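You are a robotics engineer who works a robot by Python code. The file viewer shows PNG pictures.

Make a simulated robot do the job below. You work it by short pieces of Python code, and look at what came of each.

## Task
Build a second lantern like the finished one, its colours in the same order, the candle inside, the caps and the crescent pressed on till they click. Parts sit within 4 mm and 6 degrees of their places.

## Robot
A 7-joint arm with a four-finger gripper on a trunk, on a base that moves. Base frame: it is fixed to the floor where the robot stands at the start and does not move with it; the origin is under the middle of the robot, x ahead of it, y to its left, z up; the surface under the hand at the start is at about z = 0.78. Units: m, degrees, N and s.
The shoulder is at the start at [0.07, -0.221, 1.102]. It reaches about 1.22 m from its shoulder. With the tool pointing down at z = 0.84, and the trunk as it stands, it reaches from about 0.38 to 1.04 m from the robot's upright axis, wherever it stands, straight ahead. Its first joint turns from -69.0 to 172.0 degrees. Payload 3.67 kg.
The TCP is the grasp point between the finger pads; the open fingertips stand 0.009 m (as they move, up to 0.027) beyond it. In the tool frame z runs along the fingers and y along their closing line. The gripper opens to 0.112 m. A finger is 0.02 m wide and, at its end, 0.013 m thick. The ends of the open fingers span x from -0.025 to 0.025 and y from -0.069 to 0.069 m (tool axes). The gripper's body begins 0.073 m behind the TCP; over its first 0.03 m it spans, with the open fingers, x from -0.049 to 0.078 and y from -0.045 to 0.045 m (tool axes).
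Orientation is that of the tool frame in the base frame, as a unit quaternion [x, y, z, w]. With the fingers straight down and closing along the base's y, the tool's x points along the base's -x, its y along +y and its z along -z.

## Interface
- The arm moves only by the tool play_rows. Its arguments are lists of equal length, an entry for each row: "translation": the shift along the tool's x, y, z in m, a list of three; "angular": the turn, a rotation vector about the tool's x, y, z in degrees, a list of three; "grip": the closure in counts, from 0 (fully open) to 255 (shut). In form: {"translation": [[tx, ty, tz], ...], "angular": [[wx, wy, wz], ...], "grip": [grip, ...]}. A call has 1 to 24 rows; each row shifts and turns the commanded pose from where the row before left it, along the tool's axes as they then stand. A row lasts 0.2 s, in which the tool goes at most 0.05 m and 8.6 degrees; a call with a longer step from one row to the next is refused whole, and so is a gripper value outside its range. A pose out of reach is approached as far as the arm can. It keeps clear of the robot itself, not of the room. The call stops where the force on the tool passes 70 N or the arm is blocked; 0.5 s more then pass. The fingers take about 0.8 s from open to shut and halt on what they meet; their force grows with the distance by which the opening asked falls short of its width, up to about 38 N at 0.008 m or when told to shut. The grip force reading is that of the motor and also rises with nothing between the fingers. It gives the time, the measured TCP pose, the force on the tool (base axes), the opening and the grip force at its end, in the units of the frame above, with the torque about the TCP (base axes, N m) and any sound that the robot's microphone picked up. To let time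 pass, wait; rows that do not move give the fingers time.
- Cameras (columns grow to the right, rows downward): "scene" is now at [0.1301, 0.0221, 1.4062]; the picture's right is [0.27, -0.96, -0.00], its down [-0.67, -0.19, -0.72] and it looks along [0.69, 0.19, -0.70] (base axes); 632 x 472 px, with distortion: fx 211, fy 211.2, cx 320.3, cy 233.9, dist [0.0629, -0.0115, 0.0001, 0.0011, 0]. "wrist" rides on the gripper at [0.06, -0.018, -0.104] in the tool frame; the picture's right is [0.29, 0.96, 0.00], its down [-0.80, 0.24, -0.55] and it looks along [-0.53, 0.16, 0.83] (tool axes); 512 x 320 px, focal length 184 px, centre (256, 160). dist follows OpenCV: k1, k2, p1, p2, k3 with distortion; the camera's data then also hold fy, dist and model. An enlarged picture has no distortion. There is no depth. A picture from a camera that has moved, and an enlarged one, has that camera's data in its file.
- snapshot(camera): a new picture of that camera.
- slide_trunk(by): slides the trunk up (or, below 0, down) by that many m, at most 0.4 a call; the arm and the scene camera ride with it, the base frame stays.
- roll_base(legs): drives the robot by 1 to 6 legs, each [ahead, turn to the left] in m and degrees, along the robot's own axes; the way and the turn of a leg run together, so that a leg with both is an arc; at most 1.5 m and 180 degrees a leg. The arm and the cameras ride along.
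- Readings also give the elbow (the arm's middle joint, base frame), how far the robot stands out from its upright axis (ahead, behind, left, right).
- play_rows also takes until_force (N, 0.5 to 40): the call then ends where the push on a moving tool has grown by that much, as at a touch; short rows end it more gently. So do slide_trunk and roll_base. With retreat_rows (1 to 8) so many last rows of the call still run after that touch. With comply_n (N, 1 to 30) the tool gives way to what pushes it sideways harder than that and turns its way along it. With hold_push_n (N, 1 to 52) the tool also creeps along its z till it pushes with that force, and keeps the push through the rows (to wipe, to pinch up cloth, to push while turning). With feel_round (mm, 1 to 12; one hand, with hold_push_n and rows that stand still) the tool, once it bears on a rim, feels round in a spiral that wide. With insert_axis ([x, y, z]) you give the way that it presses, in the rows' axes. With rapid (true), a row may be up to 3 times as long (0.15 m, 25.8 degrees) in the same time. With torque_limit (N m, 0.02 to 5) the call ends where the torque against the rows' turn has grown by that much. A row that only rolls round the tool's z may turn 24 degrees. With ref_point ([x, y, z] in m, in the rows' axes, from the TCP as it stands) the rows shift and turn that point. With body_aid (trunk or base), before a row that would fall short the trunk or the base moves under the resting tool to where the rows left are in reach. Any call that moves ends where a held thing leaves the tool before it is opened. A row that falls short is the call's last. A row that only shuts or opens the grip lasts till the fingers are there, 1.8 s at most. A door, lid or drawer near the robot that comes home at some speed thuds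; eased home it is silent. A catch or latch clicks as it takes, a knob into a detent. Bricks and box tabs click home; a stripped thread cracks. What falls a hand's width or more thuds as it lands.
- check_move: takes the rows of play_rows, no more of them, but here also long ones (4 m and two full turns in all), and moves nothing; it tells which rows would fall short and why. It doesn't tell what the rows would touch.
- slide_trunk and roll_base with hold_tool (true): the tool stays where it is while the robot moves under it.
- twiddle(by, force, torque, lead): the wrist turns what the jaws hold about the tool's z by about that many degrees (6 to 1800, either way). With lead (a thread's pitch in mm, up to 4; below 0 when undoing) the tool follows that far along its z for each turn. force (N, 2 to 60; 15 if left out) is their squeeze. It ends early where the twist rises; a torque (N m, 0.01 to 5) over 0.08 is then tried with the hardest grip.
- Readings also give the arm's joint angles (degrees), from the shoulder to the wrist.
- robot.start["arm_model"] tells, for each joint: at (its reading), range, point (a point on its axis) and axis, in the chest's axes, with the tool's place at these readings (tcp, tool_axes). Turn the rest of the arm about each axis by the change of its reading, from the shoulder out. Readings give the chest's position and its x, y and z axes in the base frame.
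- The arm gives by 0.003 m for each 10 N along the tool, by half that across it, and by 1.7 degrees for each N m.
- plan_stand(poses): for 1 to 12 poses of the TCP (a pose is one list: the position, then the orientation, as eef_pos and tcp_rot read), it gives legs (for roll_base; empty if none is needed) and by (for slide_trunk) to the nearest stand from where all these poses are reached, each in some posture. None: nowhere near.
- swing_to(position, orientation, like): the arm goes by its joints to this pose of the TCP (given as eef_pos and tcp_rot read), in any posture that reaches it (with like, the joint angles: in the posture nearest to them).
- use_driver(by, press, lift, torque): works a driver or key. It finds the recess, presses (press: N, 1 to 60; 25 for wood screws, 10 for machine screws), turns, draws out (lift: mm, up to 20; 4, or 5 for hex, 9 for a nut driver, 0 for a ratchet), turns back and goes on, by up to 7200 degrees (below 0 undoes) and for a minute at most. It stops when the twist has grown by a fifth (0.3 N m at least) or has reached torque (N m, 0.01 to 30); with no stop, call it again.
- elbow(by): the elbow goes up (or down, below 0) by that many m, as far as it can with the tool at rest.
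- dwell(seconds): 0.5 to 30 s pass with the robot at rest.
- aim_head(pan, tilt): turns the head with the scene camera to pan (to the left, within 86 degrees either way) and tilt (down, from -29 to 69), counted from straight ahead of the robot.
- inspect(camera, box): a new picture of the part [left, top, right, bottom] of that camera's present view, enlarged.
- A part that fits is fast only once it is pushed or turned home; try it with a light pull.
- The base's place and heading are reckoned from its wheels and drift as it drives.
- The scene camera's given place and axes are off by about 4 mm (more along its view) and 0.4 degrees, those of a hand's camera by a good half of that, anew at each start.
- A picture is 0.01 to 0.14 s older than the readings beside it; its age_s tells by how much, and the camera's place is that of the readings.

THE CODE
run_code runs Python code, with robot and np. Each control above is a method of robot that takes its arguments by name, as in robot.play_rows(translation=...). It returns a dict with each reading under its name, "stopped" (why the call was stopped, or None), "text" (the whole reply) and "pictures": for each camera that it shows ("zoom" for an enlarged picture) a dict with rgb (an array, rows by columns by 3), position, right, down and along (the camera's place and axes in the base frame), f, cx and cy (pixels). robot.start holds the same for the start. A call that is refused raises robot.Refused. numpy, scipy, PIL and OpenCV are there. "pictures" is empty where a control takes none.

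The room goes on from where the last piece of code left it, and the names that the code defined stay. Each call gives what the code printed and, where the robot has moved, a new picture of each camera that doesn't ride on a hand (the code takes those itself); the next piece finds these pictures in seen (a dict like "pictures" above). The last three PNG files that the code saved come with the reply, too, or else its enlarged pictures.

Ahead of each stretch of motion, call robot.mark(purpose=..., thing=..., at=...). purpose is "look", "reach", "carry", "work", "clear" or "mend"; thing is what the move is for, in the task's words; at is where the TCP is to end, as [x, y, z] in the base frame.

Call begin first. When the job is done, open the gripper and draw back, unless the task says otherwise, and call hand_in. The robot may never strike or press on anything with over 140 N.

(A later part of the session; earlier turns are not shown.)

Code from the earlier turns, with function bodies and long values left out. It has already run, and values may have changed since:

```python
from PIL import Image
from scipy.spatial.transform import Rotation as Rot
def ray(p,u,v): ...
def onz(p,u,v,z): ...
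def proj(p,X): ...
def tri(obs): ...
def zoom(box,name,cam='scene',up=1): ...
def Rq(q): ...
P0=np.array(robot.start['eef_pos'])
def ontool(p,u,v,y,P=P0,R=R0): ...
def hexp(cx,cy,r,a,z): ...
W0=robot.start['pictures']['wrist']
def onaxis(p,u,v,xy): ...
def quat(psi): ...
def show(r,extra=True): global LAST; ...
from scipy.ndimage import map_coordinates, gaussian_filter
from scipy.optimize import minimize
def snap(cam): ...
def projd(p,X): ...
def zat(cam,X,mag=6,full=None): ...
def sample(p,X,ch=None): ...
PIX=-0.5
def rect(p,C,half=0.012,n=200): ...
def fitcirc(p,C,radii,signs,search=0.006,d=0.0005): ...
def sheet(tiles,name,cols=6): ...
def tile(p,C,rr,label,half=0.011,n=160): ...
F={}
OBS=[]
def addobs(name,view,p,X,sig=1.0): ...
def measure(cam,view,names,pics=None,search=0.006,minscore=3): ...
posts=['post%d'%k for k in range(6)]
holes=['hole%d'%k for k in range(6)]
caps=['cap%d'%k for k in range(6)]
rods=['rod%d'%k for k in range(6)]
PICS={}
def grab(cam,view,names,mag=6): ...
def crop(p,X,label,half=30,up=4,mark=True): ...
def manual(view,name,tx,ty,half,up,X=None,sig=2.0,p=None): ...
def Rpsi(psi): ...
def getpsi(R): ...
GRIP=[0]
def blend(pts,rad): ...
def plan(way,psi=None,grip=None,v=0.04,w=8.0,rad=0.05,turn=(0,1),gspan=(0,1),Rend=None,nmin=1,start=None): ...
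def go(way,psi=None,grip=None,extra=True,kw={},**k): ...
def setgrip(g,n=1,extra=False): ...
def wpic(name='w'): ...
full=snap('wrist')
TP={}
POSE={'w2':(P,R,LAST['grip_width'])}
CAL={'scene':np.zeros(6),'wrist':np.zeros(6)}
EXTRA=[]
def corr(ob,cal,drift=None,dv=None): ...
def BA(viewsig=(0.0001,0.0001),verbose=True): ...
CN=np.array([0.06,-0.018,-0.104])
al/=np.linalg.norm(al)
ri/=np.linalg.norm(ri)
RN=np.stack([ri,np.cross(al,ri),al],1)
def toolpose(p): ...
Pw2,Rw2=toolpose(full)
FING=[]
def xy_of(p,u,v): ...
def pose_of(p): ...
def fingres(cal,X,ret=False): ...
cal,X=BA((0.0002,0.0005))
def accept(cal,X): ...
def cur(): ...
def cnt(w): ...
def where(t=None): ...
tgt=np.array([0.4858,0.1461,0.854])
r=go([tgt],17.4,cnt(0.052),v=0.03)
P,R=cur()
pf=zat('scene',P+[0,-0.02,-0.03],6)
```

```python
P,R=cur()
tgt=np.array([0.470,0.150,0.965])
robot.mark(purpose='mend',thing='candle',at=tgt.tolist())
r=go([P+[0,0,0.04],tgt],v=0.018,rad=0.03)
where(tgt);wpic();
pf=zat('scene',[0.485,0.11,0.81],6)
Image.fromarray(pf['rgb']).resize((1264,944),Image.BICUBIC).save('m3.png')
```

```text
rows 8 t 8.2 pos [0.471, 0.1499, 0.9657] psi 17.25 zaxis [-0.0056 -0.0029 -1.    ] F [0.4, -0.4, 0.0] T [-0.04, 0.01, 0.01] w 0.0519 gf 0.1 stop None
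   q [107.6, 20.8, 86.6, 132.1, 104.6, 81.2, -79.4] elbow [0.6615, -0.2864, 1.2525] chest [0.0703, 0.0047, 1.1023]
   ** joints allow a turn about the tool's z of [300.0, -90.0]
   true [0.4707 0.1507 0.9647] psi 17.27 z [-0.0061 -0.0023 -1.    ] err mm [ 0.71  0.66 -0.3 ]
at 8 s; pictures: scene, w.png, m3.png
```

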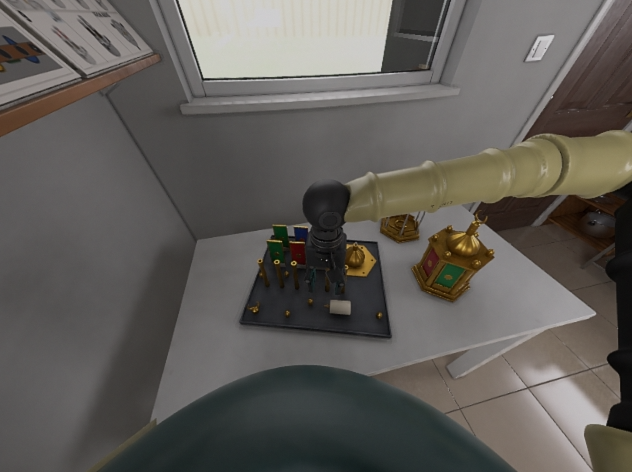

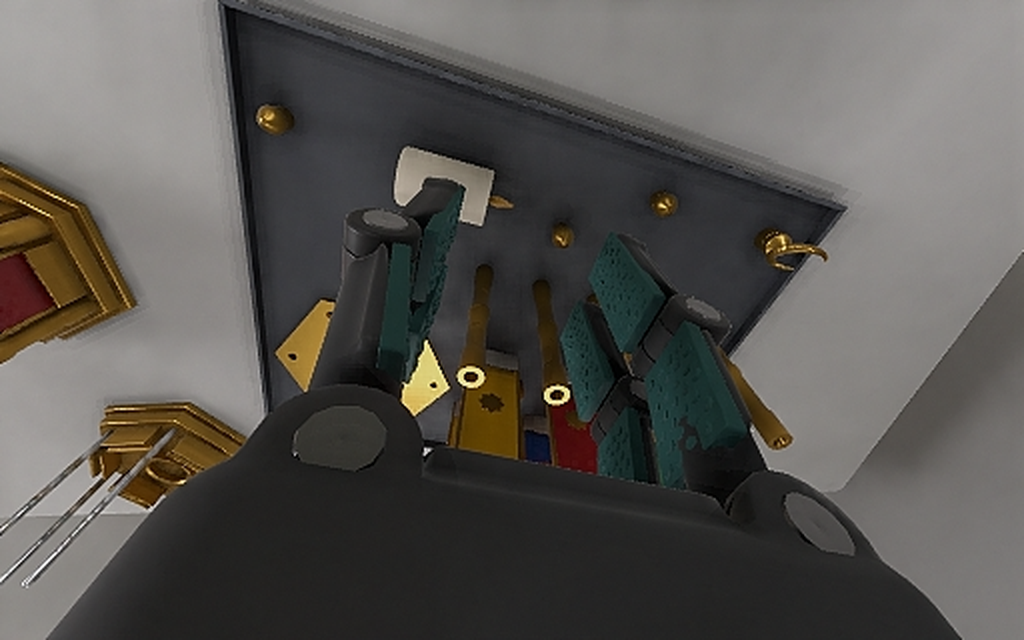

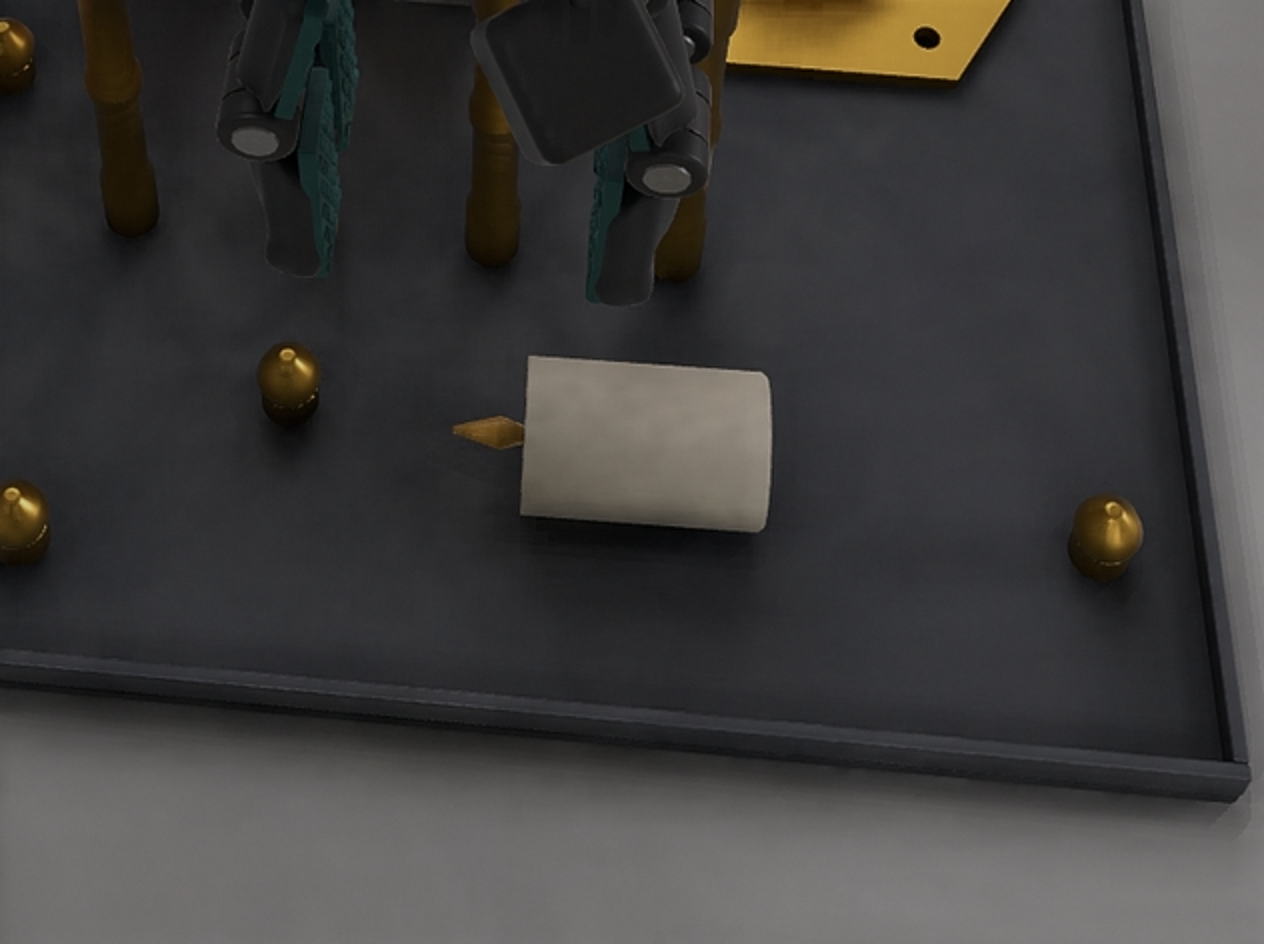

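```python
def fix(p,cam=None):
    cam=cam or p.get('cam');o,Rm=pose_of(p);c=CAL[cam]
    q=dict(p);q['position']=o+Rm@c[:3];Rm=Rm@Rot.from_rotvec(c[3:]).as_matrix()
    q['right'],q['down'],q['along']=Rm.T;q['cam']=cam;return q
pfc=fix(pf)
ft=onz(pfc,453/2+.25,430/2+.25,0.804);print(ft,onz(pfc,525/2+.25,436/2+.25,0.804),onz(pfc,766/2+.25,451/2+.25,0.804))
F['lflame']=ft
T=measure('wrist','w3',posts+holes)
B=grab('wrist','w3',caps+['lflame','rod3','rod2'])
sheet(T,'m');sheet([crop(B[k],F[k],'w3 '+k,60,2) for k in B if k!='full'],'m2',5)
```

```text
[0.4818 0.1569 0.804 ] [0.4874 0.1396 0.804 ] [0.5073 0.0826 0.804 ]
w3 post0 [0.4883 0.3671 0.9157] [4.3385 6.9529] 4.2 False
w3 post1 [0.4988 0.3173 0.9157] [3.883  7.1954] 1.7 False
w3 post2 [0.5157 0.2644 0.9157] [4.0539 7.453 ] 2.2 False
w3 post3 [0.5315 0.2229 0.9157] [4.3188 7.5295] 22.6 True
w3 post4 [0.5472 0.1747 0.9157] [4.2043 7.5447] 23.3 True
w3 post5 [0.5586 0.1211 0.9157] [4.1062 7.1715] 2.5 False
w3 hole0 [0.7441 0.1823 0.7917] [3.8846] 0.5 False
w3 hole1 [0.7693 0.1168 0.7917] [4.0956] 1.4 False
w3 hole2 [0.7235 0.0666 0.7917] [3.8708] 10.2 True
w3 hole3 [0.6567 0.0803 0.7917] [3.5996] 5.2 True
w3 hole4 [0.6339 0.1486 0.789 ] [3.9497] 2.7 False
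w3 hole5 [0.6812 0.1965 0.7917] [3.8817] 13.4 True
at 8 s; pictures: m.png, m2.png
```

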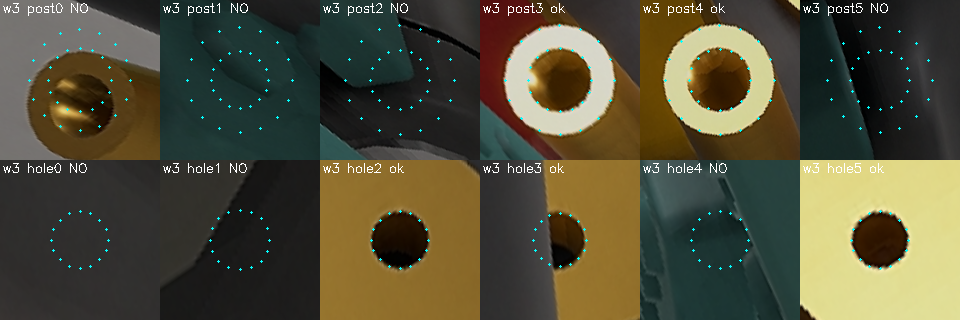

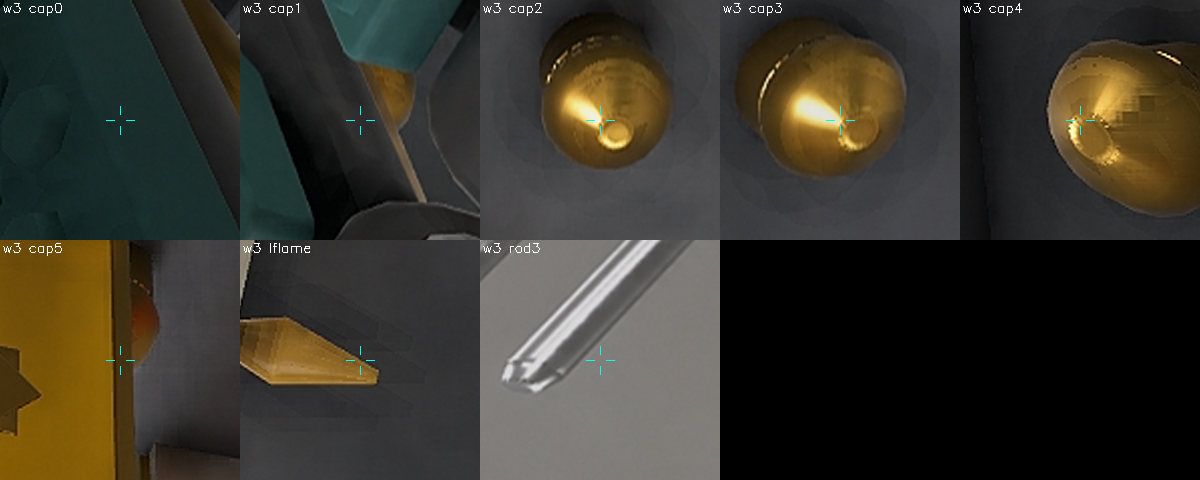

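```python
OBS[:]=[o for o in OBS if not(o['view']=='w3' and o['name'] in('hole3',))]
for nm,t in dict(cap2=(136,133),cap3=(140,131),cap4=(133,138),lflame=(138,137)).items(): manual('w3',nm,*t,60,2)
o,d=ray(pf,453/2+.25,430/2+.25);addobs('lflame','s3',pf,o+d*.5,2)
cal,X=BA((0.0002,0.0005),False);accept(cal,X);print(F['lflame'],F['post5'],F['cap2'])
# the grip changes in one step from now on
_plan=plan
def plan(way,psi=None,grip=None,gat=0.0,**k):
    g0=GRIP[0];tr,an,gr,psi,grip=_plan(way,psi,grip,**k);n=len(gr)
    return tr,an,[grip if i>=int(gat*n) else g0 for i in range(n)],psi,grip
tgt=F['post5']*[1,1,0]+[0,0,0.955]
robot.mark(purpose='reach',thing='post',at=[tgt[0],tgt[1],0.921])
r=go([tgt+[0,0,0.045],tgt],-72.6,cnt(0.044),v=0.025,rad=0.03,turn=(0,0.7))
where(tgt);wpic();
```

```text
cost 24.5 n 59 drift [ 0.0001 -0.0008 -0.0003]
scene [-0.8778  2.2882  0.2682] [0.0894 0.3017 0.34  ] sd [0.83 1.48 1.38] [0.12 0.08 0.06]
wrist [-2.7791 -1.8938  1.5353] [-0.0655  0.1026  0.0003] sd [0.23 0.79 1.32] [0.13 0.07 0.07]
big []
dv {'w0': [-0.03, -0.37, 0.03, -0.05, 0.0, -0.01], 'w1': [-0.04, 0.45, -0.09, 0.04, -0.0, 0.01], 'w2': [0.16, 0.06, -0.13, 0.0, -0.01, 0.04], 'w3': [-0.26, -0.04, 0.13, 0.0, 0.02, -0.04]}
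[0.4826 0.1575 0.8029] [0.5615 0.1239 0.9155] [0.4823 0.203  0.8085]
rows 15 t 11.5 pos [0.5629, 0.1234, 0.956] psi -72.75 zaxis [ 0.0012  0.0016 -1.    ] F [-0.3, 0.4, 0.0] T [-0.01, -0.01, -0.03] w 0.044 gf 0.0 stop None
   q [113.9, 26.2, 76.0, 126.4, 105.7, 75.4, -3.6] elbow [0.6394, -0.3384, 1.2893] chest [0.0703, 0.0042, 1.1026]
   ** joints allow a turn about the tool's z of [220.0, -170.0]
   true [0.5623 0.1259 0.9552] psi -72.65 z [ 0.0004  0.0001 -1.    ] err mm [0.81 2.06 0.21]
at 12 s; pictures: scene, w.png
```

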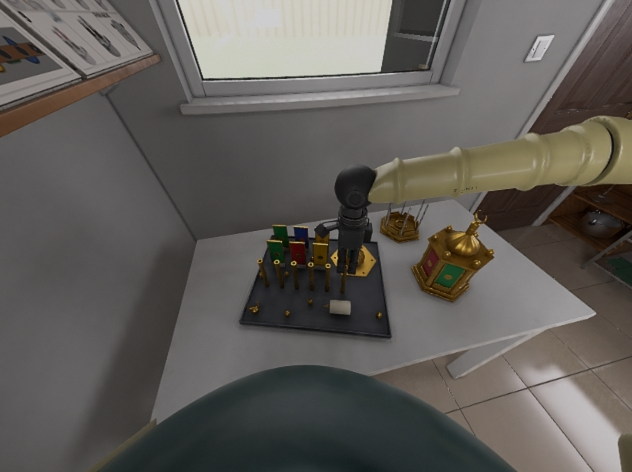

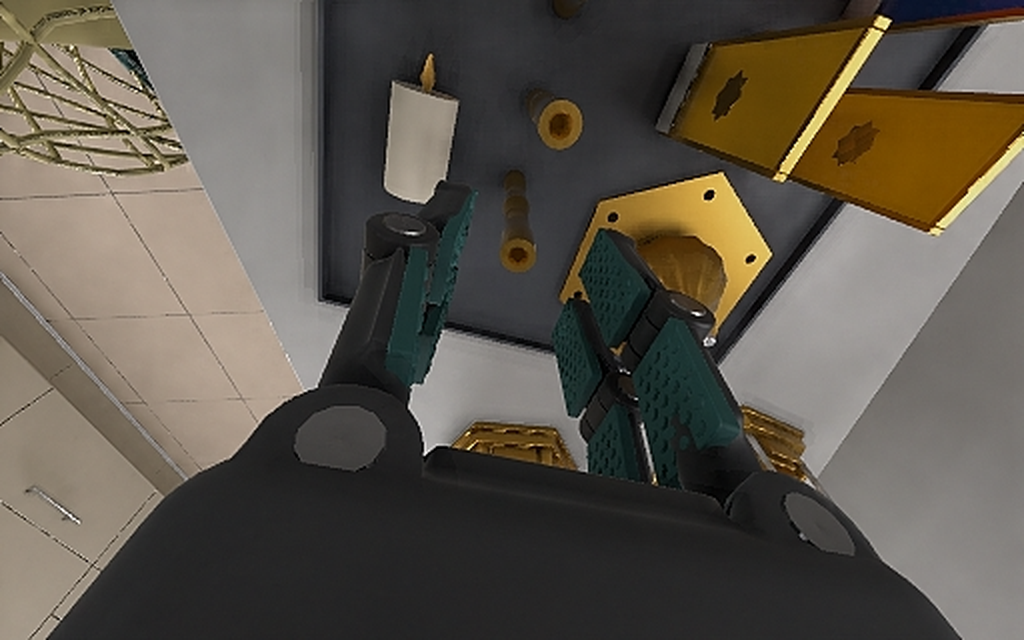

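```python
def fitpost(p,X,search=0.006):
    best=None
    for sg in([1,-1],[-1,-1],[1,1],[-1,1]):
        o=fitcirc(p,X,[0.0042,0.0075],sg,search)
        if abs(o[1][0]-0.0042)<0.0004 and abs(o[1][1]-0.0075)<0.0004 and(best is None or o[2]>best[2]): best=o
    return best or o
def measure(cam,view,names,search=0.006):
    full=snap(cam);tiles=[]
    for nm in names:
        if (F[nm]-full['position'])@full['along']<0.02: continue
        u,v=projd(full,F[nm])[0];h,w=full['rgb'].shape[:2]
        if not(3<u<w-3 and 3<v<h-3): continue
        p=zat(cam,F[nm],6,full)
        if nm.startswith('post'): C,rr,sc=fitpost(p,F[nm],search);ok=sc>11
        else: C,rr,sc=fitcirc(p,F[nm],[0.0038],[1],search);ok=sc>7.5
        if ok: addobs(nm,view,p,C);print(view,nm,C,rr*1000,round(sc,1))
        tiles.append(tile(p,C,rr,view+' '+nm+(' ok' if ok else ' NO')))
    return tiles
F['hole4']=F['hole5']+F['hole3']-(F['hole2']+F['hole5'])/2
T=measure('wrist','w4',posts+holes)
B=grab('wrist','w4',caps+['lflame','pin'])
sheet(T,'m');sheet([crop(B[k],F[k],'w4 '+k,60,2) for k in B if k!='full'],'m2',5)
P,R=cur()
pf=zat('scene',P+[0,0,-0.02],6);PICS.setdefault('s4',{})['fing']=pf;POSE['w4']=(P,R,0.044)
Image.fromarray(pf['rgb']).resize((1264,944),Image.BICUBIC).save('m3.png')
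```

```text
w4 post4 [0.5496 0.175  0.9155] [3.962  7.7659] 14.7
w4 post5 [0.565  0.1265 0.9155] [4.0626 7.4194] 11.3
w4 hole0 [0.7515 0.1827 0.7902] [3.8624] 12.8
w4 hole3 [0.6595 0.0813 0.7902] [3.7448] 8.9
w4 hole4 [0.6387 0.1464 0.7902] [3.8841] 10.2
w4 hole5 [0.6846 0.1972 0.7902] [3.9121] 13.5
at 12 s; pictures: m.png, m2.png, m3.png
```

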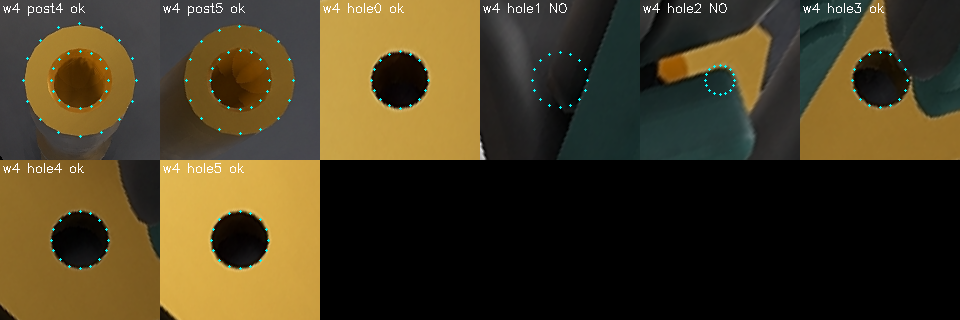

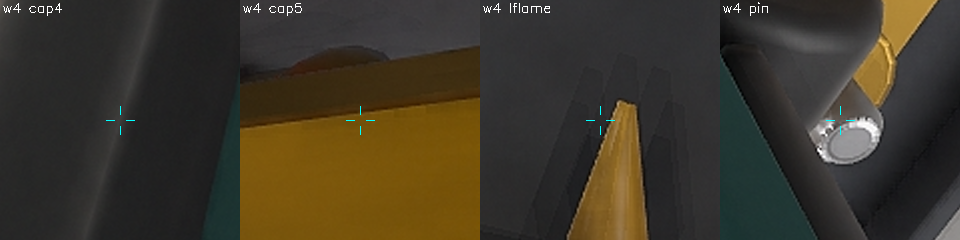

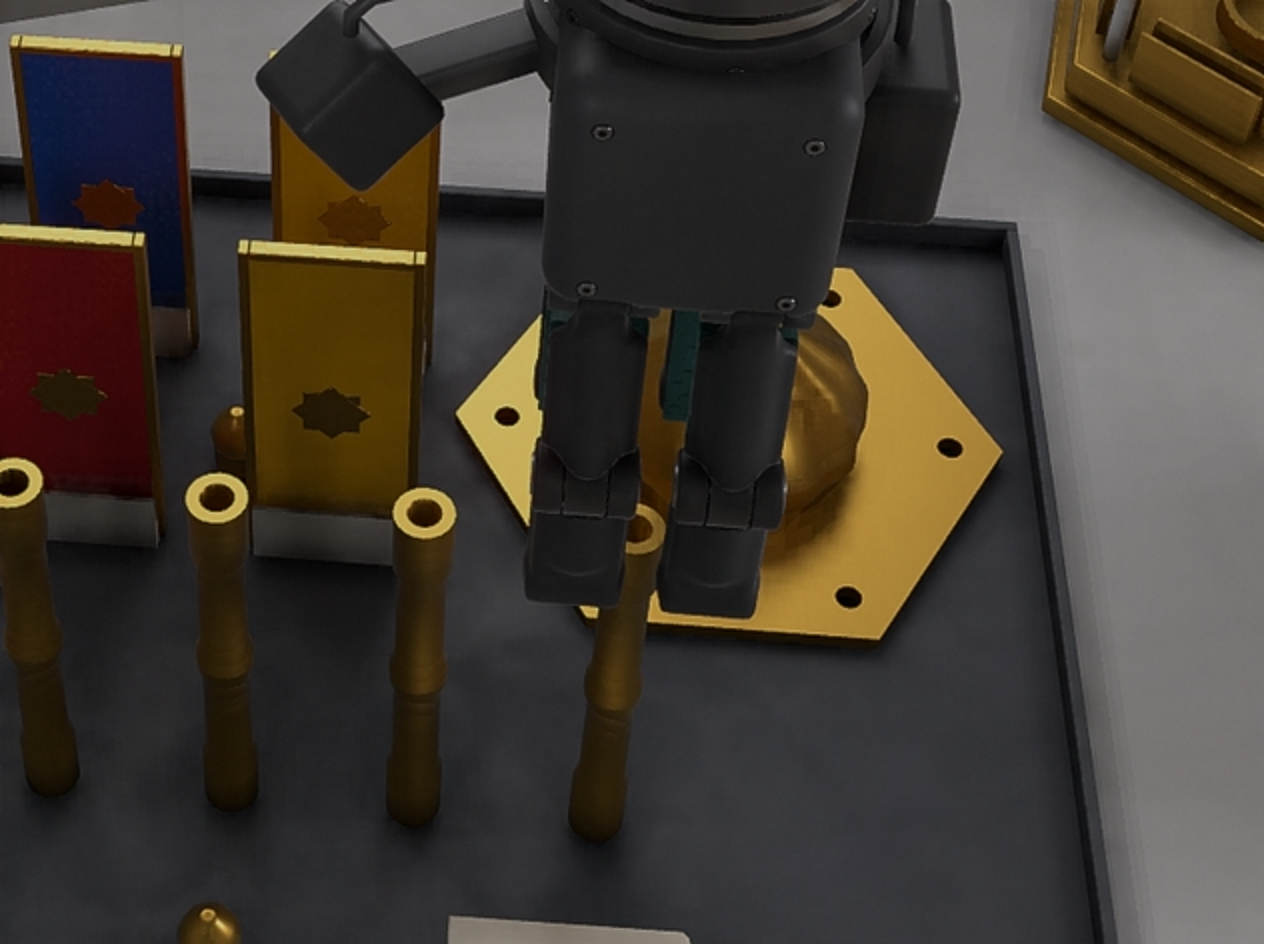

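```python
def fitcirc(p,C,radii,signs,search=0.006,d=0.0005,arc=None):
    an=np.linspace(0,2*np.pi,64,endpoint=False) if arc is None else np.radians(np.linspace(*arc,48));U=np.stack([np.cos(an),np.sin(an),0*an],1)
    g=gaussian_filter(p['rgb'].astype(float)[...,:2].mean(-1),0.8)
    def val(X):
        uv=proj(p,X.reshape(-1,3)); return map_coordinates(g,[uv[:,1]+PIX,uv[:,0]+PIX],order=1,mode='nearest').reshape(X.shape[:-1])
    def score(Cs,rr,d):
        s=0
        for r_,sg in zip(rr,signs):
            df=(val(Cs[:,None]+U*(r_+d))-val(Cs[:,None]+U*(r_-d)));df=sg*df if sg else np.abs(df)
            s=s+(np.sign(df)*np.sqrt(np.abs(df))).mean(1)
        return s
    gx=np.arange(-search,search+1e-9,0.0003);Cs=np.array([[C[0]+a,C[1]+b,C[2]] for a in gx for b in gx])
    c0=Cs[score(Cs,radii,d).argmax()];x=np.zeros(2+len(radii))
    px=((C-p['position'])@p['along'])/p['f']
    for dd in (d,min(d,1.5*px)):
        o=minimize(lambda x:-score(np.array([[c0[0]+x[0]*1e-3,c0[1]+x[1]*1e-3,C[2]]]),np.array(radii)+x[2:]*1e-3,dd)[0],x,method='Nelder-Mead',options=dict(initial_simplex=x+np.vstack([np.zeros(len(x)),0.25*np.eye(len(x))]),xatol=0.005,fatol=1e-4));x=o.x
    return np.array([c0[0]+x[0]*1e-3,c0[1]+x[1]*1e-3,C[2]]),np.array(radii)+x[2:]*1e-3,-o.fun
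def fitpost(p,X,search=0.006): return fitcirc(p,X,[0.0042,0.0075],[0,0],search)
def measure(cam,view,names,search=0.006,th=(8,7)):
    full=snap(cam);tiles=[]
    for nm in names:
        if (F[nm]-full['position'])@full['along']<0.02: continue
        u,v=projd(full,F[nm])[0];h,w=full['rgb'].shape[:2]
        if not(3<u<w-3 and 3<v<h-3): continue
        p=zat(cam,F[nm],6,full)
        if nm.startswith('post'): C,rr,sc=fitpost(p,F[nm],search);ok=sc>th[0] and abs(rr[1]-0.0075)<0.0003
        else: C,rr,sc=fitcirc(p,F[nm],[0.0038],[1],search);ok=sc>th[1]
        if ok: addobs(nm,view,p,C);print(view,nm,C,rr*1000,round(sc,1))
        tiles.append(tile(p,C,rr,view+' '+nm+(' ok' if ok else ' NO')))
    return tiles
T=measure('wrist','w4',posts+holes);sheet(T,'m')
manual('w4','lflame',146,102,60,2);manual('w4','pin',130,143,60,2)
cal,X=BA((0.0003,0.0006),True);accept(cal,X);print(fingres(cal,X,True)[0])
pfc=fix(pf);print('finger gap centre in tool',ontool(pfc,641/2+.25,607/2+.25,-0.0335,P,R))
pw=fix(zat('wrist',F['post5']));C,rr,sc=fitpost(pw,F['post5']);print(C,rr,R.T@(C-P))
```

```text
w4 post4 [0.5494 0.175  0.9155] [3.5246 7.5679] 12.5
w4 post5 [0.5651 0.1265 0.9155] [4.2197 7.576 ] 9.6
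w4 hole0 [0.7515 0.1827 0.7902] [3.8945] 12.7
w4 hole3 [0.6595 0.0813 0.7902] [3.8053] 8.3
w4 hole4 [0.6387 0.1464 0.7902] [3.922] 10.1
w4 hole5 [0.6846 0.1972 0.7902] [3.9079] 12.7
cost 27.7 n 67 drift [ 0.0002 -0.0005 -0.0005]
scene [-0.435   1.3509  2.8461] [-0.0298  0.2145  0.2866] sd [0.73 1.26 1.31] [0.06 0.07 0.06]
wrist [-2.8758 -1.3939  3.6385] [ 0.0574  0.1723 -0.0806] sd [0.18 0.85 1.34] [0.06 0.06 0.06]
cap0 [0.5083 0.3993 0.807 ] [0.57 0.44 1.62]
cap1 [0.5438 0.3222 0.8069] [0.54 0.38 1.62]
cap2 [0.4831 0.2038 0.807 ] [0.36 0.27 1.62]
cap3 [0.4226 0.2499 0.807 ] [0.38 0.31 1.62]
cap4 [0.5254 0.0005 0.807 ] [0.39 0.4  1.62]
cap5 [0.637  0.2664 0.807 ] [0.83 0.64 1.62]
flame [0.4872 0.1471 0.862 ] [0.33 0.26 1.61]
hole0 [0.748  0.181  0.7886] [0.74 0.46 1.75]
hole1 [0.7691 0.1163 0.7886] [0.8  0.52 1.75]
hole2 [0.7237 0.0658 0.7886] [0.72 0.46 1.75]
hole3 [0.657  0.0801 0.7886] [0.54 0.41 1.74]
hole4 [0.6362 0.1446 0.7886] [0.48 0.35 1.75]
hole5 [0.6816 0.1952 0.7886] [0.58 0.41 1.75]
lflame [0.4831 0.1579 0.803 ] [0.33 0.27 1.68]
pin [0.7016 0.1307 0.8769] [1.33 0.48 2.03]
post0 [0.4857 0.3629 0.9138] [0.4  0.32 1.58]
post1 [0.501  0.3154 0.9138] [0.37 0.29 1.58]
post2 [0.5165 0.2678 0.9137] [0.37 0.28 1.58]
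post3 [0.5318 0.2201 0.9138] [0.34 0.27 1.58]
post4 [0.5472 0.1725 0.9138] [0.32 0.24 1.58]
post5 [0.5628 0.1248 0.9137] [0.33 0.28 1.58]
big []
dv {'w0': [-0.12, -0.38, 0.06, -0.03, 0.01, -0.01], 'w1': [-0.07, 0.7, -0.14, 0.03, 0.0, 0.01], 'w2': [0.3, 0.21, -0.19, 0.0, -0.02, 0.04], 'w3': [-0.21, 0.05, 0.18, 0.01, 0.01, -0.05], 'w4': [-0.04, -0.47, 0.02, -0.01, 0.0, 0.0]}
[-0.0001  0.0237  0.0004]
finger gap centre in tool [-0.0019 -0.0335  0.026 ]
[0.5628 0.1253 0.9137] [0.0042 0.0075] [-0.0007  0.0003  0.0415]
at 12 s; pictures: m.png
```

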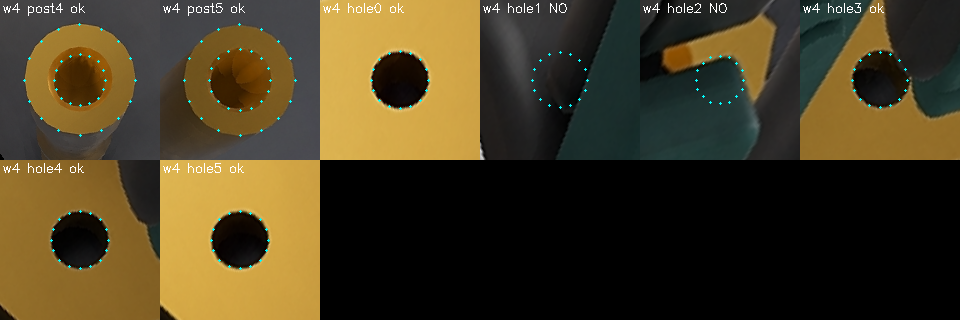

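```python
Image.fromarray(pf['rgb'][230:330,245:405]).resize((1280,800),Image.BICUBIC).save('m3.png')
o,Rm=pose_of(pf)
GAP=[dict(cam='scene',view='s4',o=o,R=Rm,xy=xy_of(pf,641/2+.25,607/2+.25),P=P,Rt=R,y=-0.0335,sig=0.8)]
def fingres(cal,X,ret=False):
    def f(a):
        out=[];dl=np.array([a[3],a[4],0])
        for ob in FING:
            o,Rm=corr(ob,cal);x=ob['x']+(-a[2] if abs(ob['x'])>0.02 else a[2])*np.sign(ob['x'])
            v=Rm.T@(ob['P']+ob['Rt']@(np.array([x,ob['sy']*(ob['w']/2+a[0]),a[1]])+dl)-o)
            out.append((v[:2]/v[2]-ob['xy'])*1200/ob['sig'])
        for ob in GAP:
            o,Rm=corr(ob,cal);v=Rm.T@(ob['P']+ob['Rt']@(np.array([0,ob['y'],a[1]])+dl)-o)
            out.append((v[:2]/v[2]-ob['xy'])*1200/ob['sig']*[1,0.3])
        out.append([a[0]/0.002,(a[1]-0.0255)/0.0015,a[2]/0.0005,(a[3]+0.001)/0.001,(a[4]+0.0005)/0.001]);return np.concatenate(out)
    a=np.array([0.001,0.025,0.0003,-0.001,0]);r0=f(a);J=np.stack([(f(a+1e-4*e)-r0)/1e-4 for e in np.eye(5)],1)
    a=a-np.linalg.lstsq(J,r0,rcond=None)[0]
    if ret: return a,f(a)
    return f(a)
EXTRA[:]=[fingres]
cal,X=BA((0.0003,0.0006),True);print(fingres(cal,X,True))
```

```text
cost 23.4 n 67 drift [ 0.0001 -0.0004 -0.0004]
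scene [-0.8126  0.0818  2.2777] [-0.0305  0.2661  0.3355] sd [0.74 1.19 1.22] [0.06 0.07 0.06]
wrist [-2.9273 -0.1387  2.7299] [ 0.0553  0.1387 -0.0246] sd [0.3  0.79 1.2 ] [0.06 0.06 0.06]
cap0 [0.5088 0.3992 0.8085] [0.58 0.52 1.48]
cap1 [0.5443 0.3222 0.8085] [0.54 0.46 1.48]
cap2 [0.4835 0.2038 0.8085] [0.35 0.32 1.48]
cap3 [0.423  0.25   0.8085] [0.37 0.36 1.48]
cap4 [0.5255 0.0007 0.8085] [0.37 0.37 1.48]
cap5 [0.6374 0.2663 0.8085] [0.83 0.69 1.48]
flame [0.4875 0.1472 0.8636] [0.31 0.28 1.47]
hole0 [0.7483 0.1808 0.7902] [0.74 0.51 1.62]
hole1 [0.7692 0.1161 0.7902] [0.8  0.55 1.62]
hole2 [0.7238 0.0657 0.7902] [0.71 0.47 1.61]
hole3 [0.6572 0.08   0.7902] [0.53 0.42 1.61]
hole4 [0.6364 0.1445 0.7902] [0.47 0.38 1.62]
hole5 [0.6819 0.1951 0.7902] [0.58 0.45 1.61]
lflame [0.4834 0.158  0.8046] [0.32 0.29 1.56]
pin [0.7017 0.1306 0.8784] [1.33 0.51 1.92]
post0 [0.4862 0.3629 0.9153] [0.41 0.41 1.44]
post1 [0.5015 0.3154 0.9153] [0.37 0.37 1.44]
post2 [0.5169 0.2678 0.9153] [0.36 0.36 1.44]
post3 [0.5321 0.2201 0.9153] [0.33 0.34 1.44]
post4 [0.5475 0.1725 0.9153] [0.3  0.29 1.43]
post5 [0.563  0.1248 0.9153] [0.31 0.3  1.43]
big []
dv {'w0': [-0.08, -0.43, 0.06, -0.04, 0.01, -0.01], 'w1': [-0.02, 0.62, -0.16, 0.03, -0.0, 0.01], 'w2': [0.13, 0.13, -0.21, 0.0, -0.01, 0.04], 'w3': [-0.37, -0.01, 0.18, 0.01, 0.02, -0.05], 'w4': [-0.02, -0.01, -0.0, 0.01, 0.0, 0.0]}
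(array([ 0.0004,  0.0245,  0.0002, -0.0018,  0.0004]), array([ 0.0471, -0.2253, -0.277 ,  0.1404, -0.1187,  0.1674,  0.0622, -0.104 , -0.5235,  0.0324, -0.4355,  0.6154, -0.2183,  0.7617, -1.3496,  0.864 , -0.3539,
       -0.1171,  0.2101, -0.6341,  0.316 , -0.7554,  0.9322]))
at 12 s; pictures: m3.png
```

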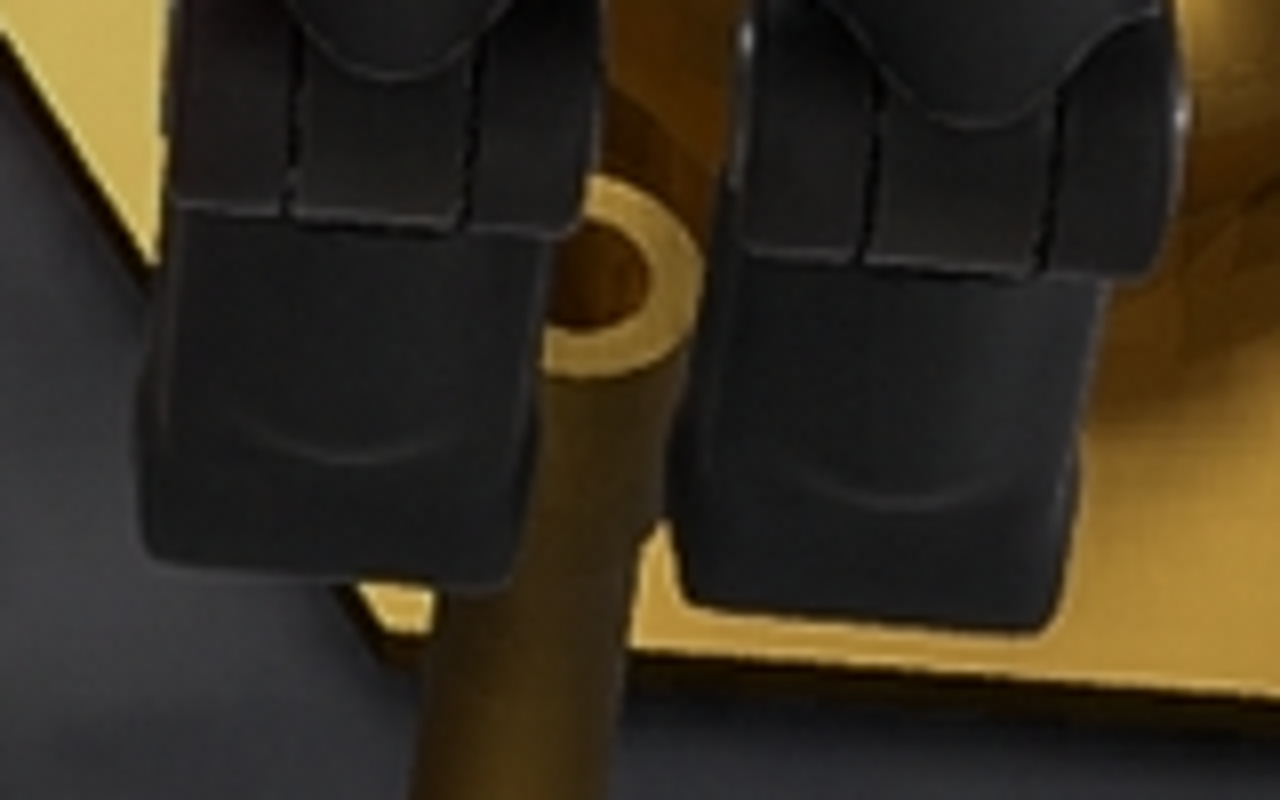

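```python
accept(cal,X);DL=np.array([-0.0018,0.0004,0])
def cur():
    P,R=toolpose(snap('wrist'));return P+R@DL,R
tgt=F['post5']*[1,1,0]+[0,0,0.9205]
robot.mark(purpose='reach',thing='post',at=tgt.tolist())
r=go([tgt],-72.6,v=0.010)
P,R=where(tgt)
if np.linalg.norm((P-tgt)[:2])<0.0015:
    setgrip(cnt(0.005));where(tgt)
wpic()
pf=zat('scene',P+[0,0,-0.05],6);Image.fromarray(pf['rgb']).resize((1264,944),Image.BICUBIC).save('m3.png')
```

```text
rows 5 t 12.8 pos [0.5638, 0.1235, 0.9228] psi -72.59 zaxis [ 0.0016 -0.0012 -1.    ] F [0.5, -0.3, -0.8] T [-0.01, 0.02, 0.02] w 0.044 gf 0.0 stop None
   q [112.0, 25.5, 73.7, 127.0, 102.3, 73.3, -2.5] elbow [0.6454, -0.331, 1.2759] chest [0.0703, 0.0044, 1.1026]
   ** joints allow a turn about the tool's z of [220.0, -170.0]
   true [0.5629 0.1237 0.9223] psi -72.63 z [ 0.0037 -0.0002 -1.    ] err mm [-0.11 -1.14  1.84]
t 14.2 pos [0.564, 0.1238, 0.9226] psi -72.59 zaxis [ 0.0037 -0.0052 -1.    ] F [-0.5, 0.2, 0.5] T [0.03, 0.01, -0.05] w 0.0115 gf 22.4 stop None
   ** mean force [-0.26, 0.2, 0.19]
   ** joints allow a turn about the tool's z of [220.0, -170.0]
   true [0.5623 0.1236 0.9212] psi -72.57 z [ 0.0015 -0.0024 -1.    ] err mm [-0.68 -1.23  0.68]
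at 14 s; pictures: scene, w.png, m3.png
```

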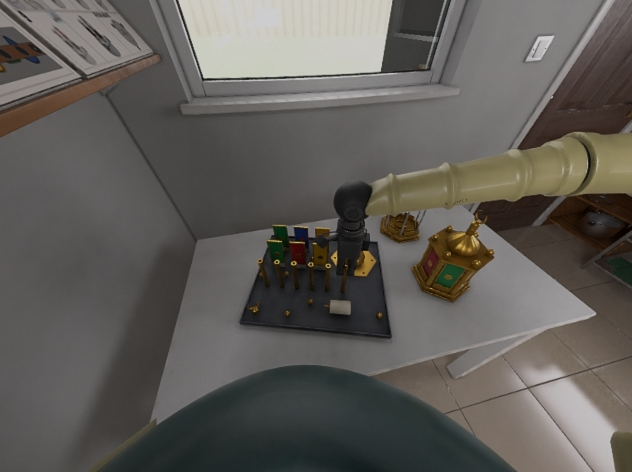

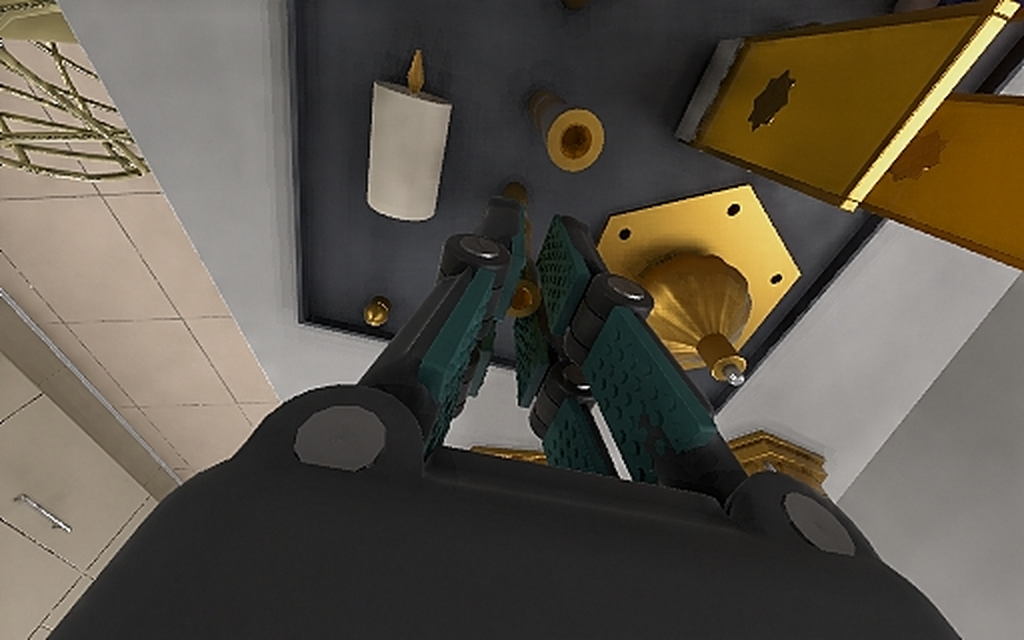

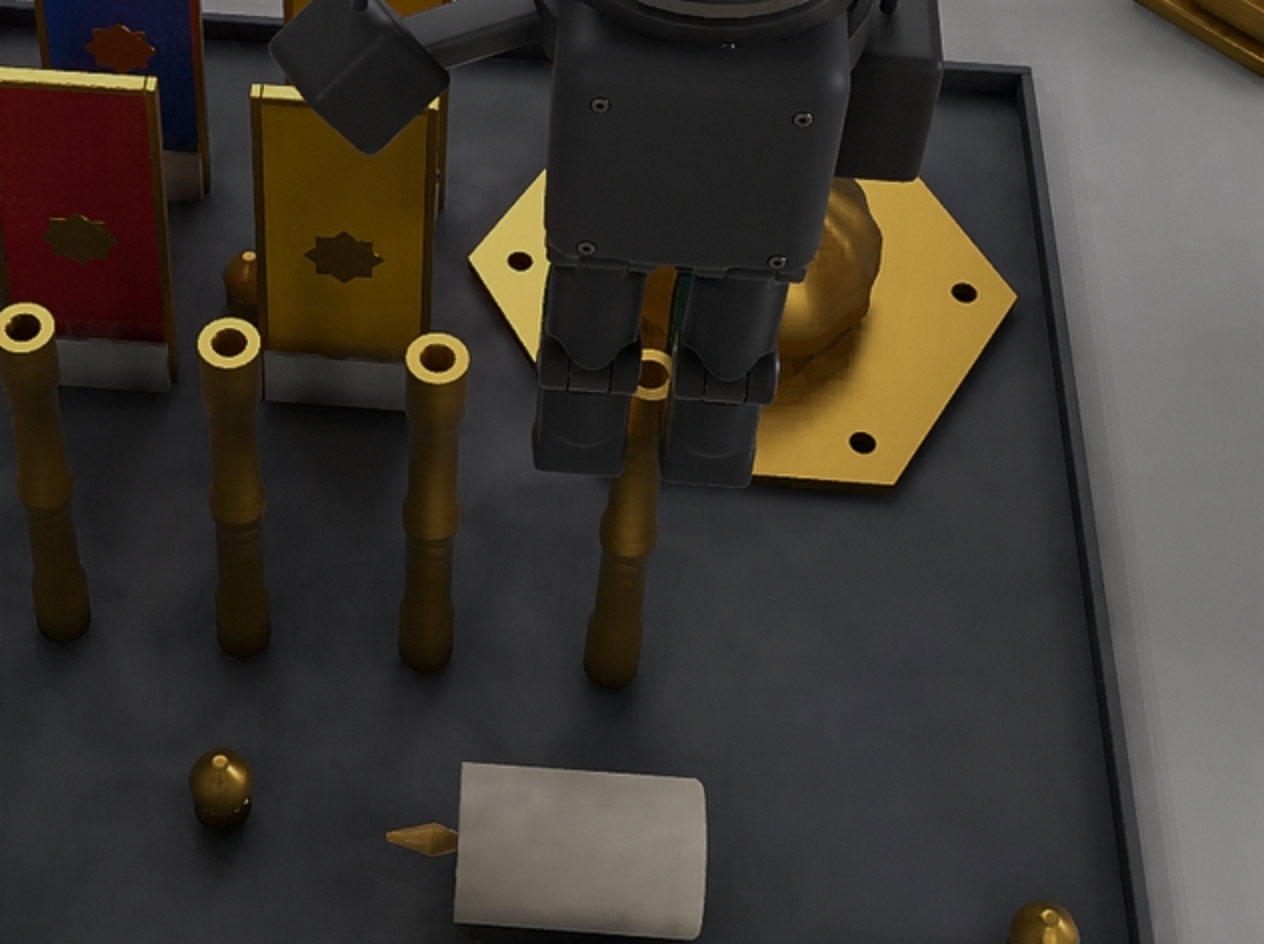

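```python
import time
def settle():
    a=snap('wrist')
    for i in range(8):
        time.sleep(0.25);b=snap('wrist')
        if np.abs(a['position']-b['position']).max()<5e-5 and np.abs(a['along']-b['along']).max()<1.5e-4: break
        a=b
    return i
def where(t=None):
    i=settle();P,R=cur();print('   true',P,'psi %.2f'%getpsi(R),'z',R[:,2],'' if t is None else 'err mm %s'%((P-t)*1000).round(2),'settle',i);return P,R
P,R=where()
# rods again with the corrected scene camera
for nm,t in dict(rod0=(96,92),rod1=(98,93),rod2=(98,92),rod3=(97,90),rod4=(95,90),rod5=(95,91)).items(): manual('s1',nm,*t,30,3,sig=3)
def rodsfit(z):
    pts=[]
    for nm in rods:
        ob=[o for o in OBS if o['name']==nm and o['view']=='s1'][0];o,Rm=corr(ob,CAL);d=Rm@np.r_[ob['xy'],1];pts.append(o+d*(z-o[2])/d[2])
    pts=np.array(pts);c=pts.mean(0);return pts,c,np.linalg.norm(pts-c,axis=1).mean()
for z in(0.94,0.945,0.95): print(z,rodsfit(z)[1:])
Hh=np.array([F[h] for h in holes]);print('hole radius',np.linalg.norm(Hh-Hh.mean(0),axis=1))
pts,c,_=rodsfit(0.945)
for nm,x in zip(rods,pts): F[nm]=x
tgt=F['rod3']*[1,1,0]+[0,0,1.098]
robot.mark(purpose='carry',thing='post',at=[tgt[0],tgt[1],0.938])
r=go([P+[0,0,0.03]],v=0.012,kw=dict(until_force=8))
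if not r['stopped']:
    r=go([[P[0],P[1],1.125],[tgt[0],tgt[1],1.125],tgt],v=0.04,rad=[0.07,0.027])
P,R=where(tgt);wpic()
pf=zat('scene',F['rod3']+[0,0,0.03],6);Image.fromarray(pf['rgb']).resize((1264,944),Image.BICUBIC).save('m3.png')
```

```text
true [0.5623 0.1236 0.9212] psi -72.57 z [ 0.0015 -0.0024 -1.    ]  settle 0
0.94 (array([ 0.9583, -0.0008,  0.94  ]), np.float64(0.06846810508037841))
0.945 (array([ 0.9501, -0.0003,  0.945 ]), np.float64(0.06773134242847119))
0.95 (array([0.9419, 0.0002, 0.95  ]), np.float64(0.06699457977656396))
hole radius [0.0681 0.0681 0.0679 0.0678 0.0685 0.0681]
rows 5 t 16.0 pos [0.5627, 0.1229, 0.9519] psi -72.59 zaxis [ 0.0024  0.0032 -1.    ] F [0.3, 0.8, -1.3] T [0.0, -0.01, -0.02] w 0.0115 gf 22.4 stop None
   q [113.6, 26.3, 76.0, 126.6, 105.3, 75.1, -3.6] elbow [0.6369, -0.339, 1.2839] chest [0.0697, 0.0051, 1.1008]
   ** joints allow a turn about the tool's z of [220.0, -170.0]
rows 15 t 19.4 pos [0.882, -0.01, 1.0998] psi -72.75 zaxis [ 0.002 -0.004 -1.   ] F [-1.3, -0.3, -0.9] T [0.01, -0.05, 0.04] w 0.0115 gf 21.7 stop None
   q [114.4, 34.4, 78.5, 88.2, 109.6, 93.4, -46.8] elbow [0.6176, -0.4111, 1.2801] chest [0.0702, 0.0036, 1.1015]
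   ** joints allow a turn about the tool's z of [250.0, -120.0]
   true [ 0.882  -0.0094  1.0996] psi -72.69 z [ 0.0002 -0.0016 -1.    ] err mm [-1.4  -0.88  1.59] settle 0
at 19 s; pictures: scene, w.png, m3.png
```

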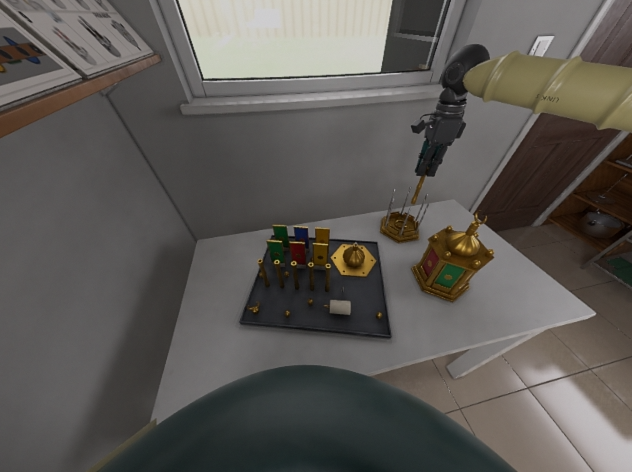

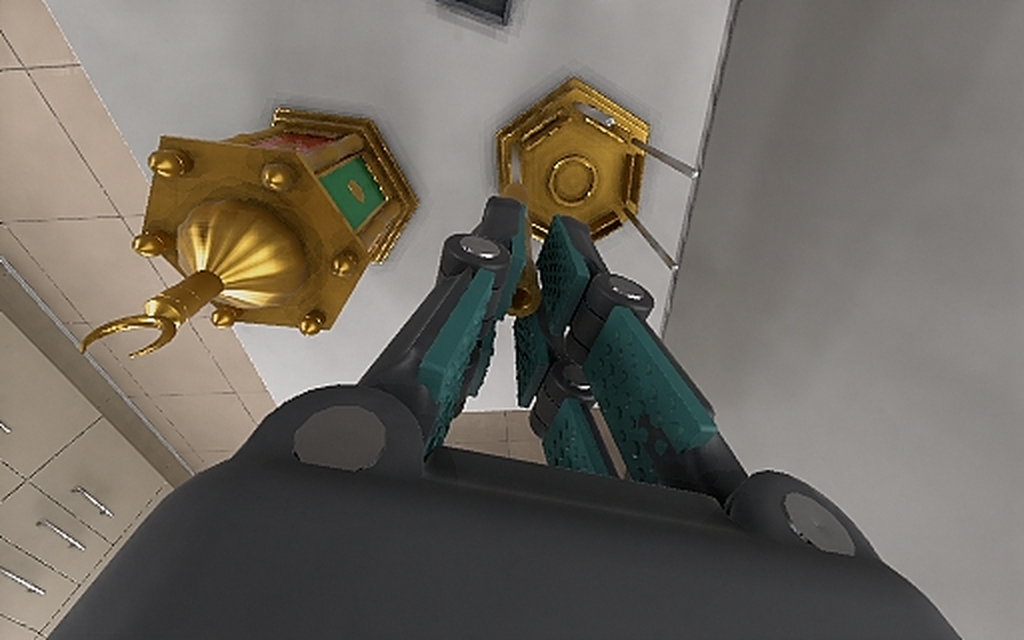

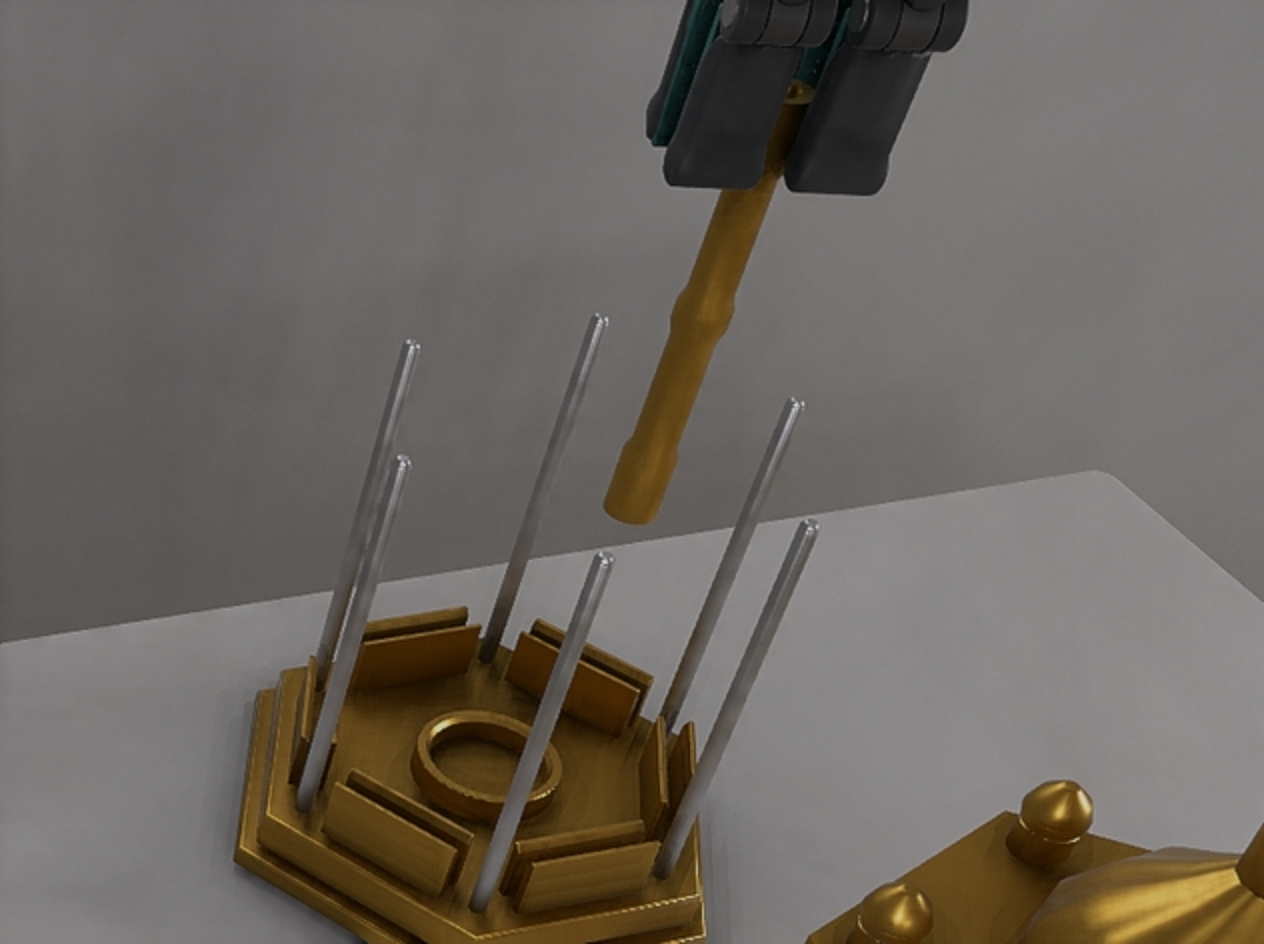

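```python
F['foot']=P+R@np.array([0,0,0.1365]);F['ring']=np.array([0.950,0,0.812])
B=grab('wrist','w5',rods+['foot','ring']);A=grab('scene','s5',rods+['foot','ring'])
sheet([crop(B[k],F[k],'w5 '+k,60,2) for k in B if k not in('full','ring')],'m1',4)
sheet([crop(A[k],F[k],'s5 '+k,20,6) for k in A if k not in('full','ring')],'m2',4)
pw=zat('wrist',[0.945,0.0,0.85],3.5);Image.fromarray(pw['rgb']).resize((1280,800),Image.BICUBIC).save('m3.png')
POSE['w5']=(P,R,0.0115)
```

```text
at 19 s; pictures: m1.png, m2.png, m3.png
```

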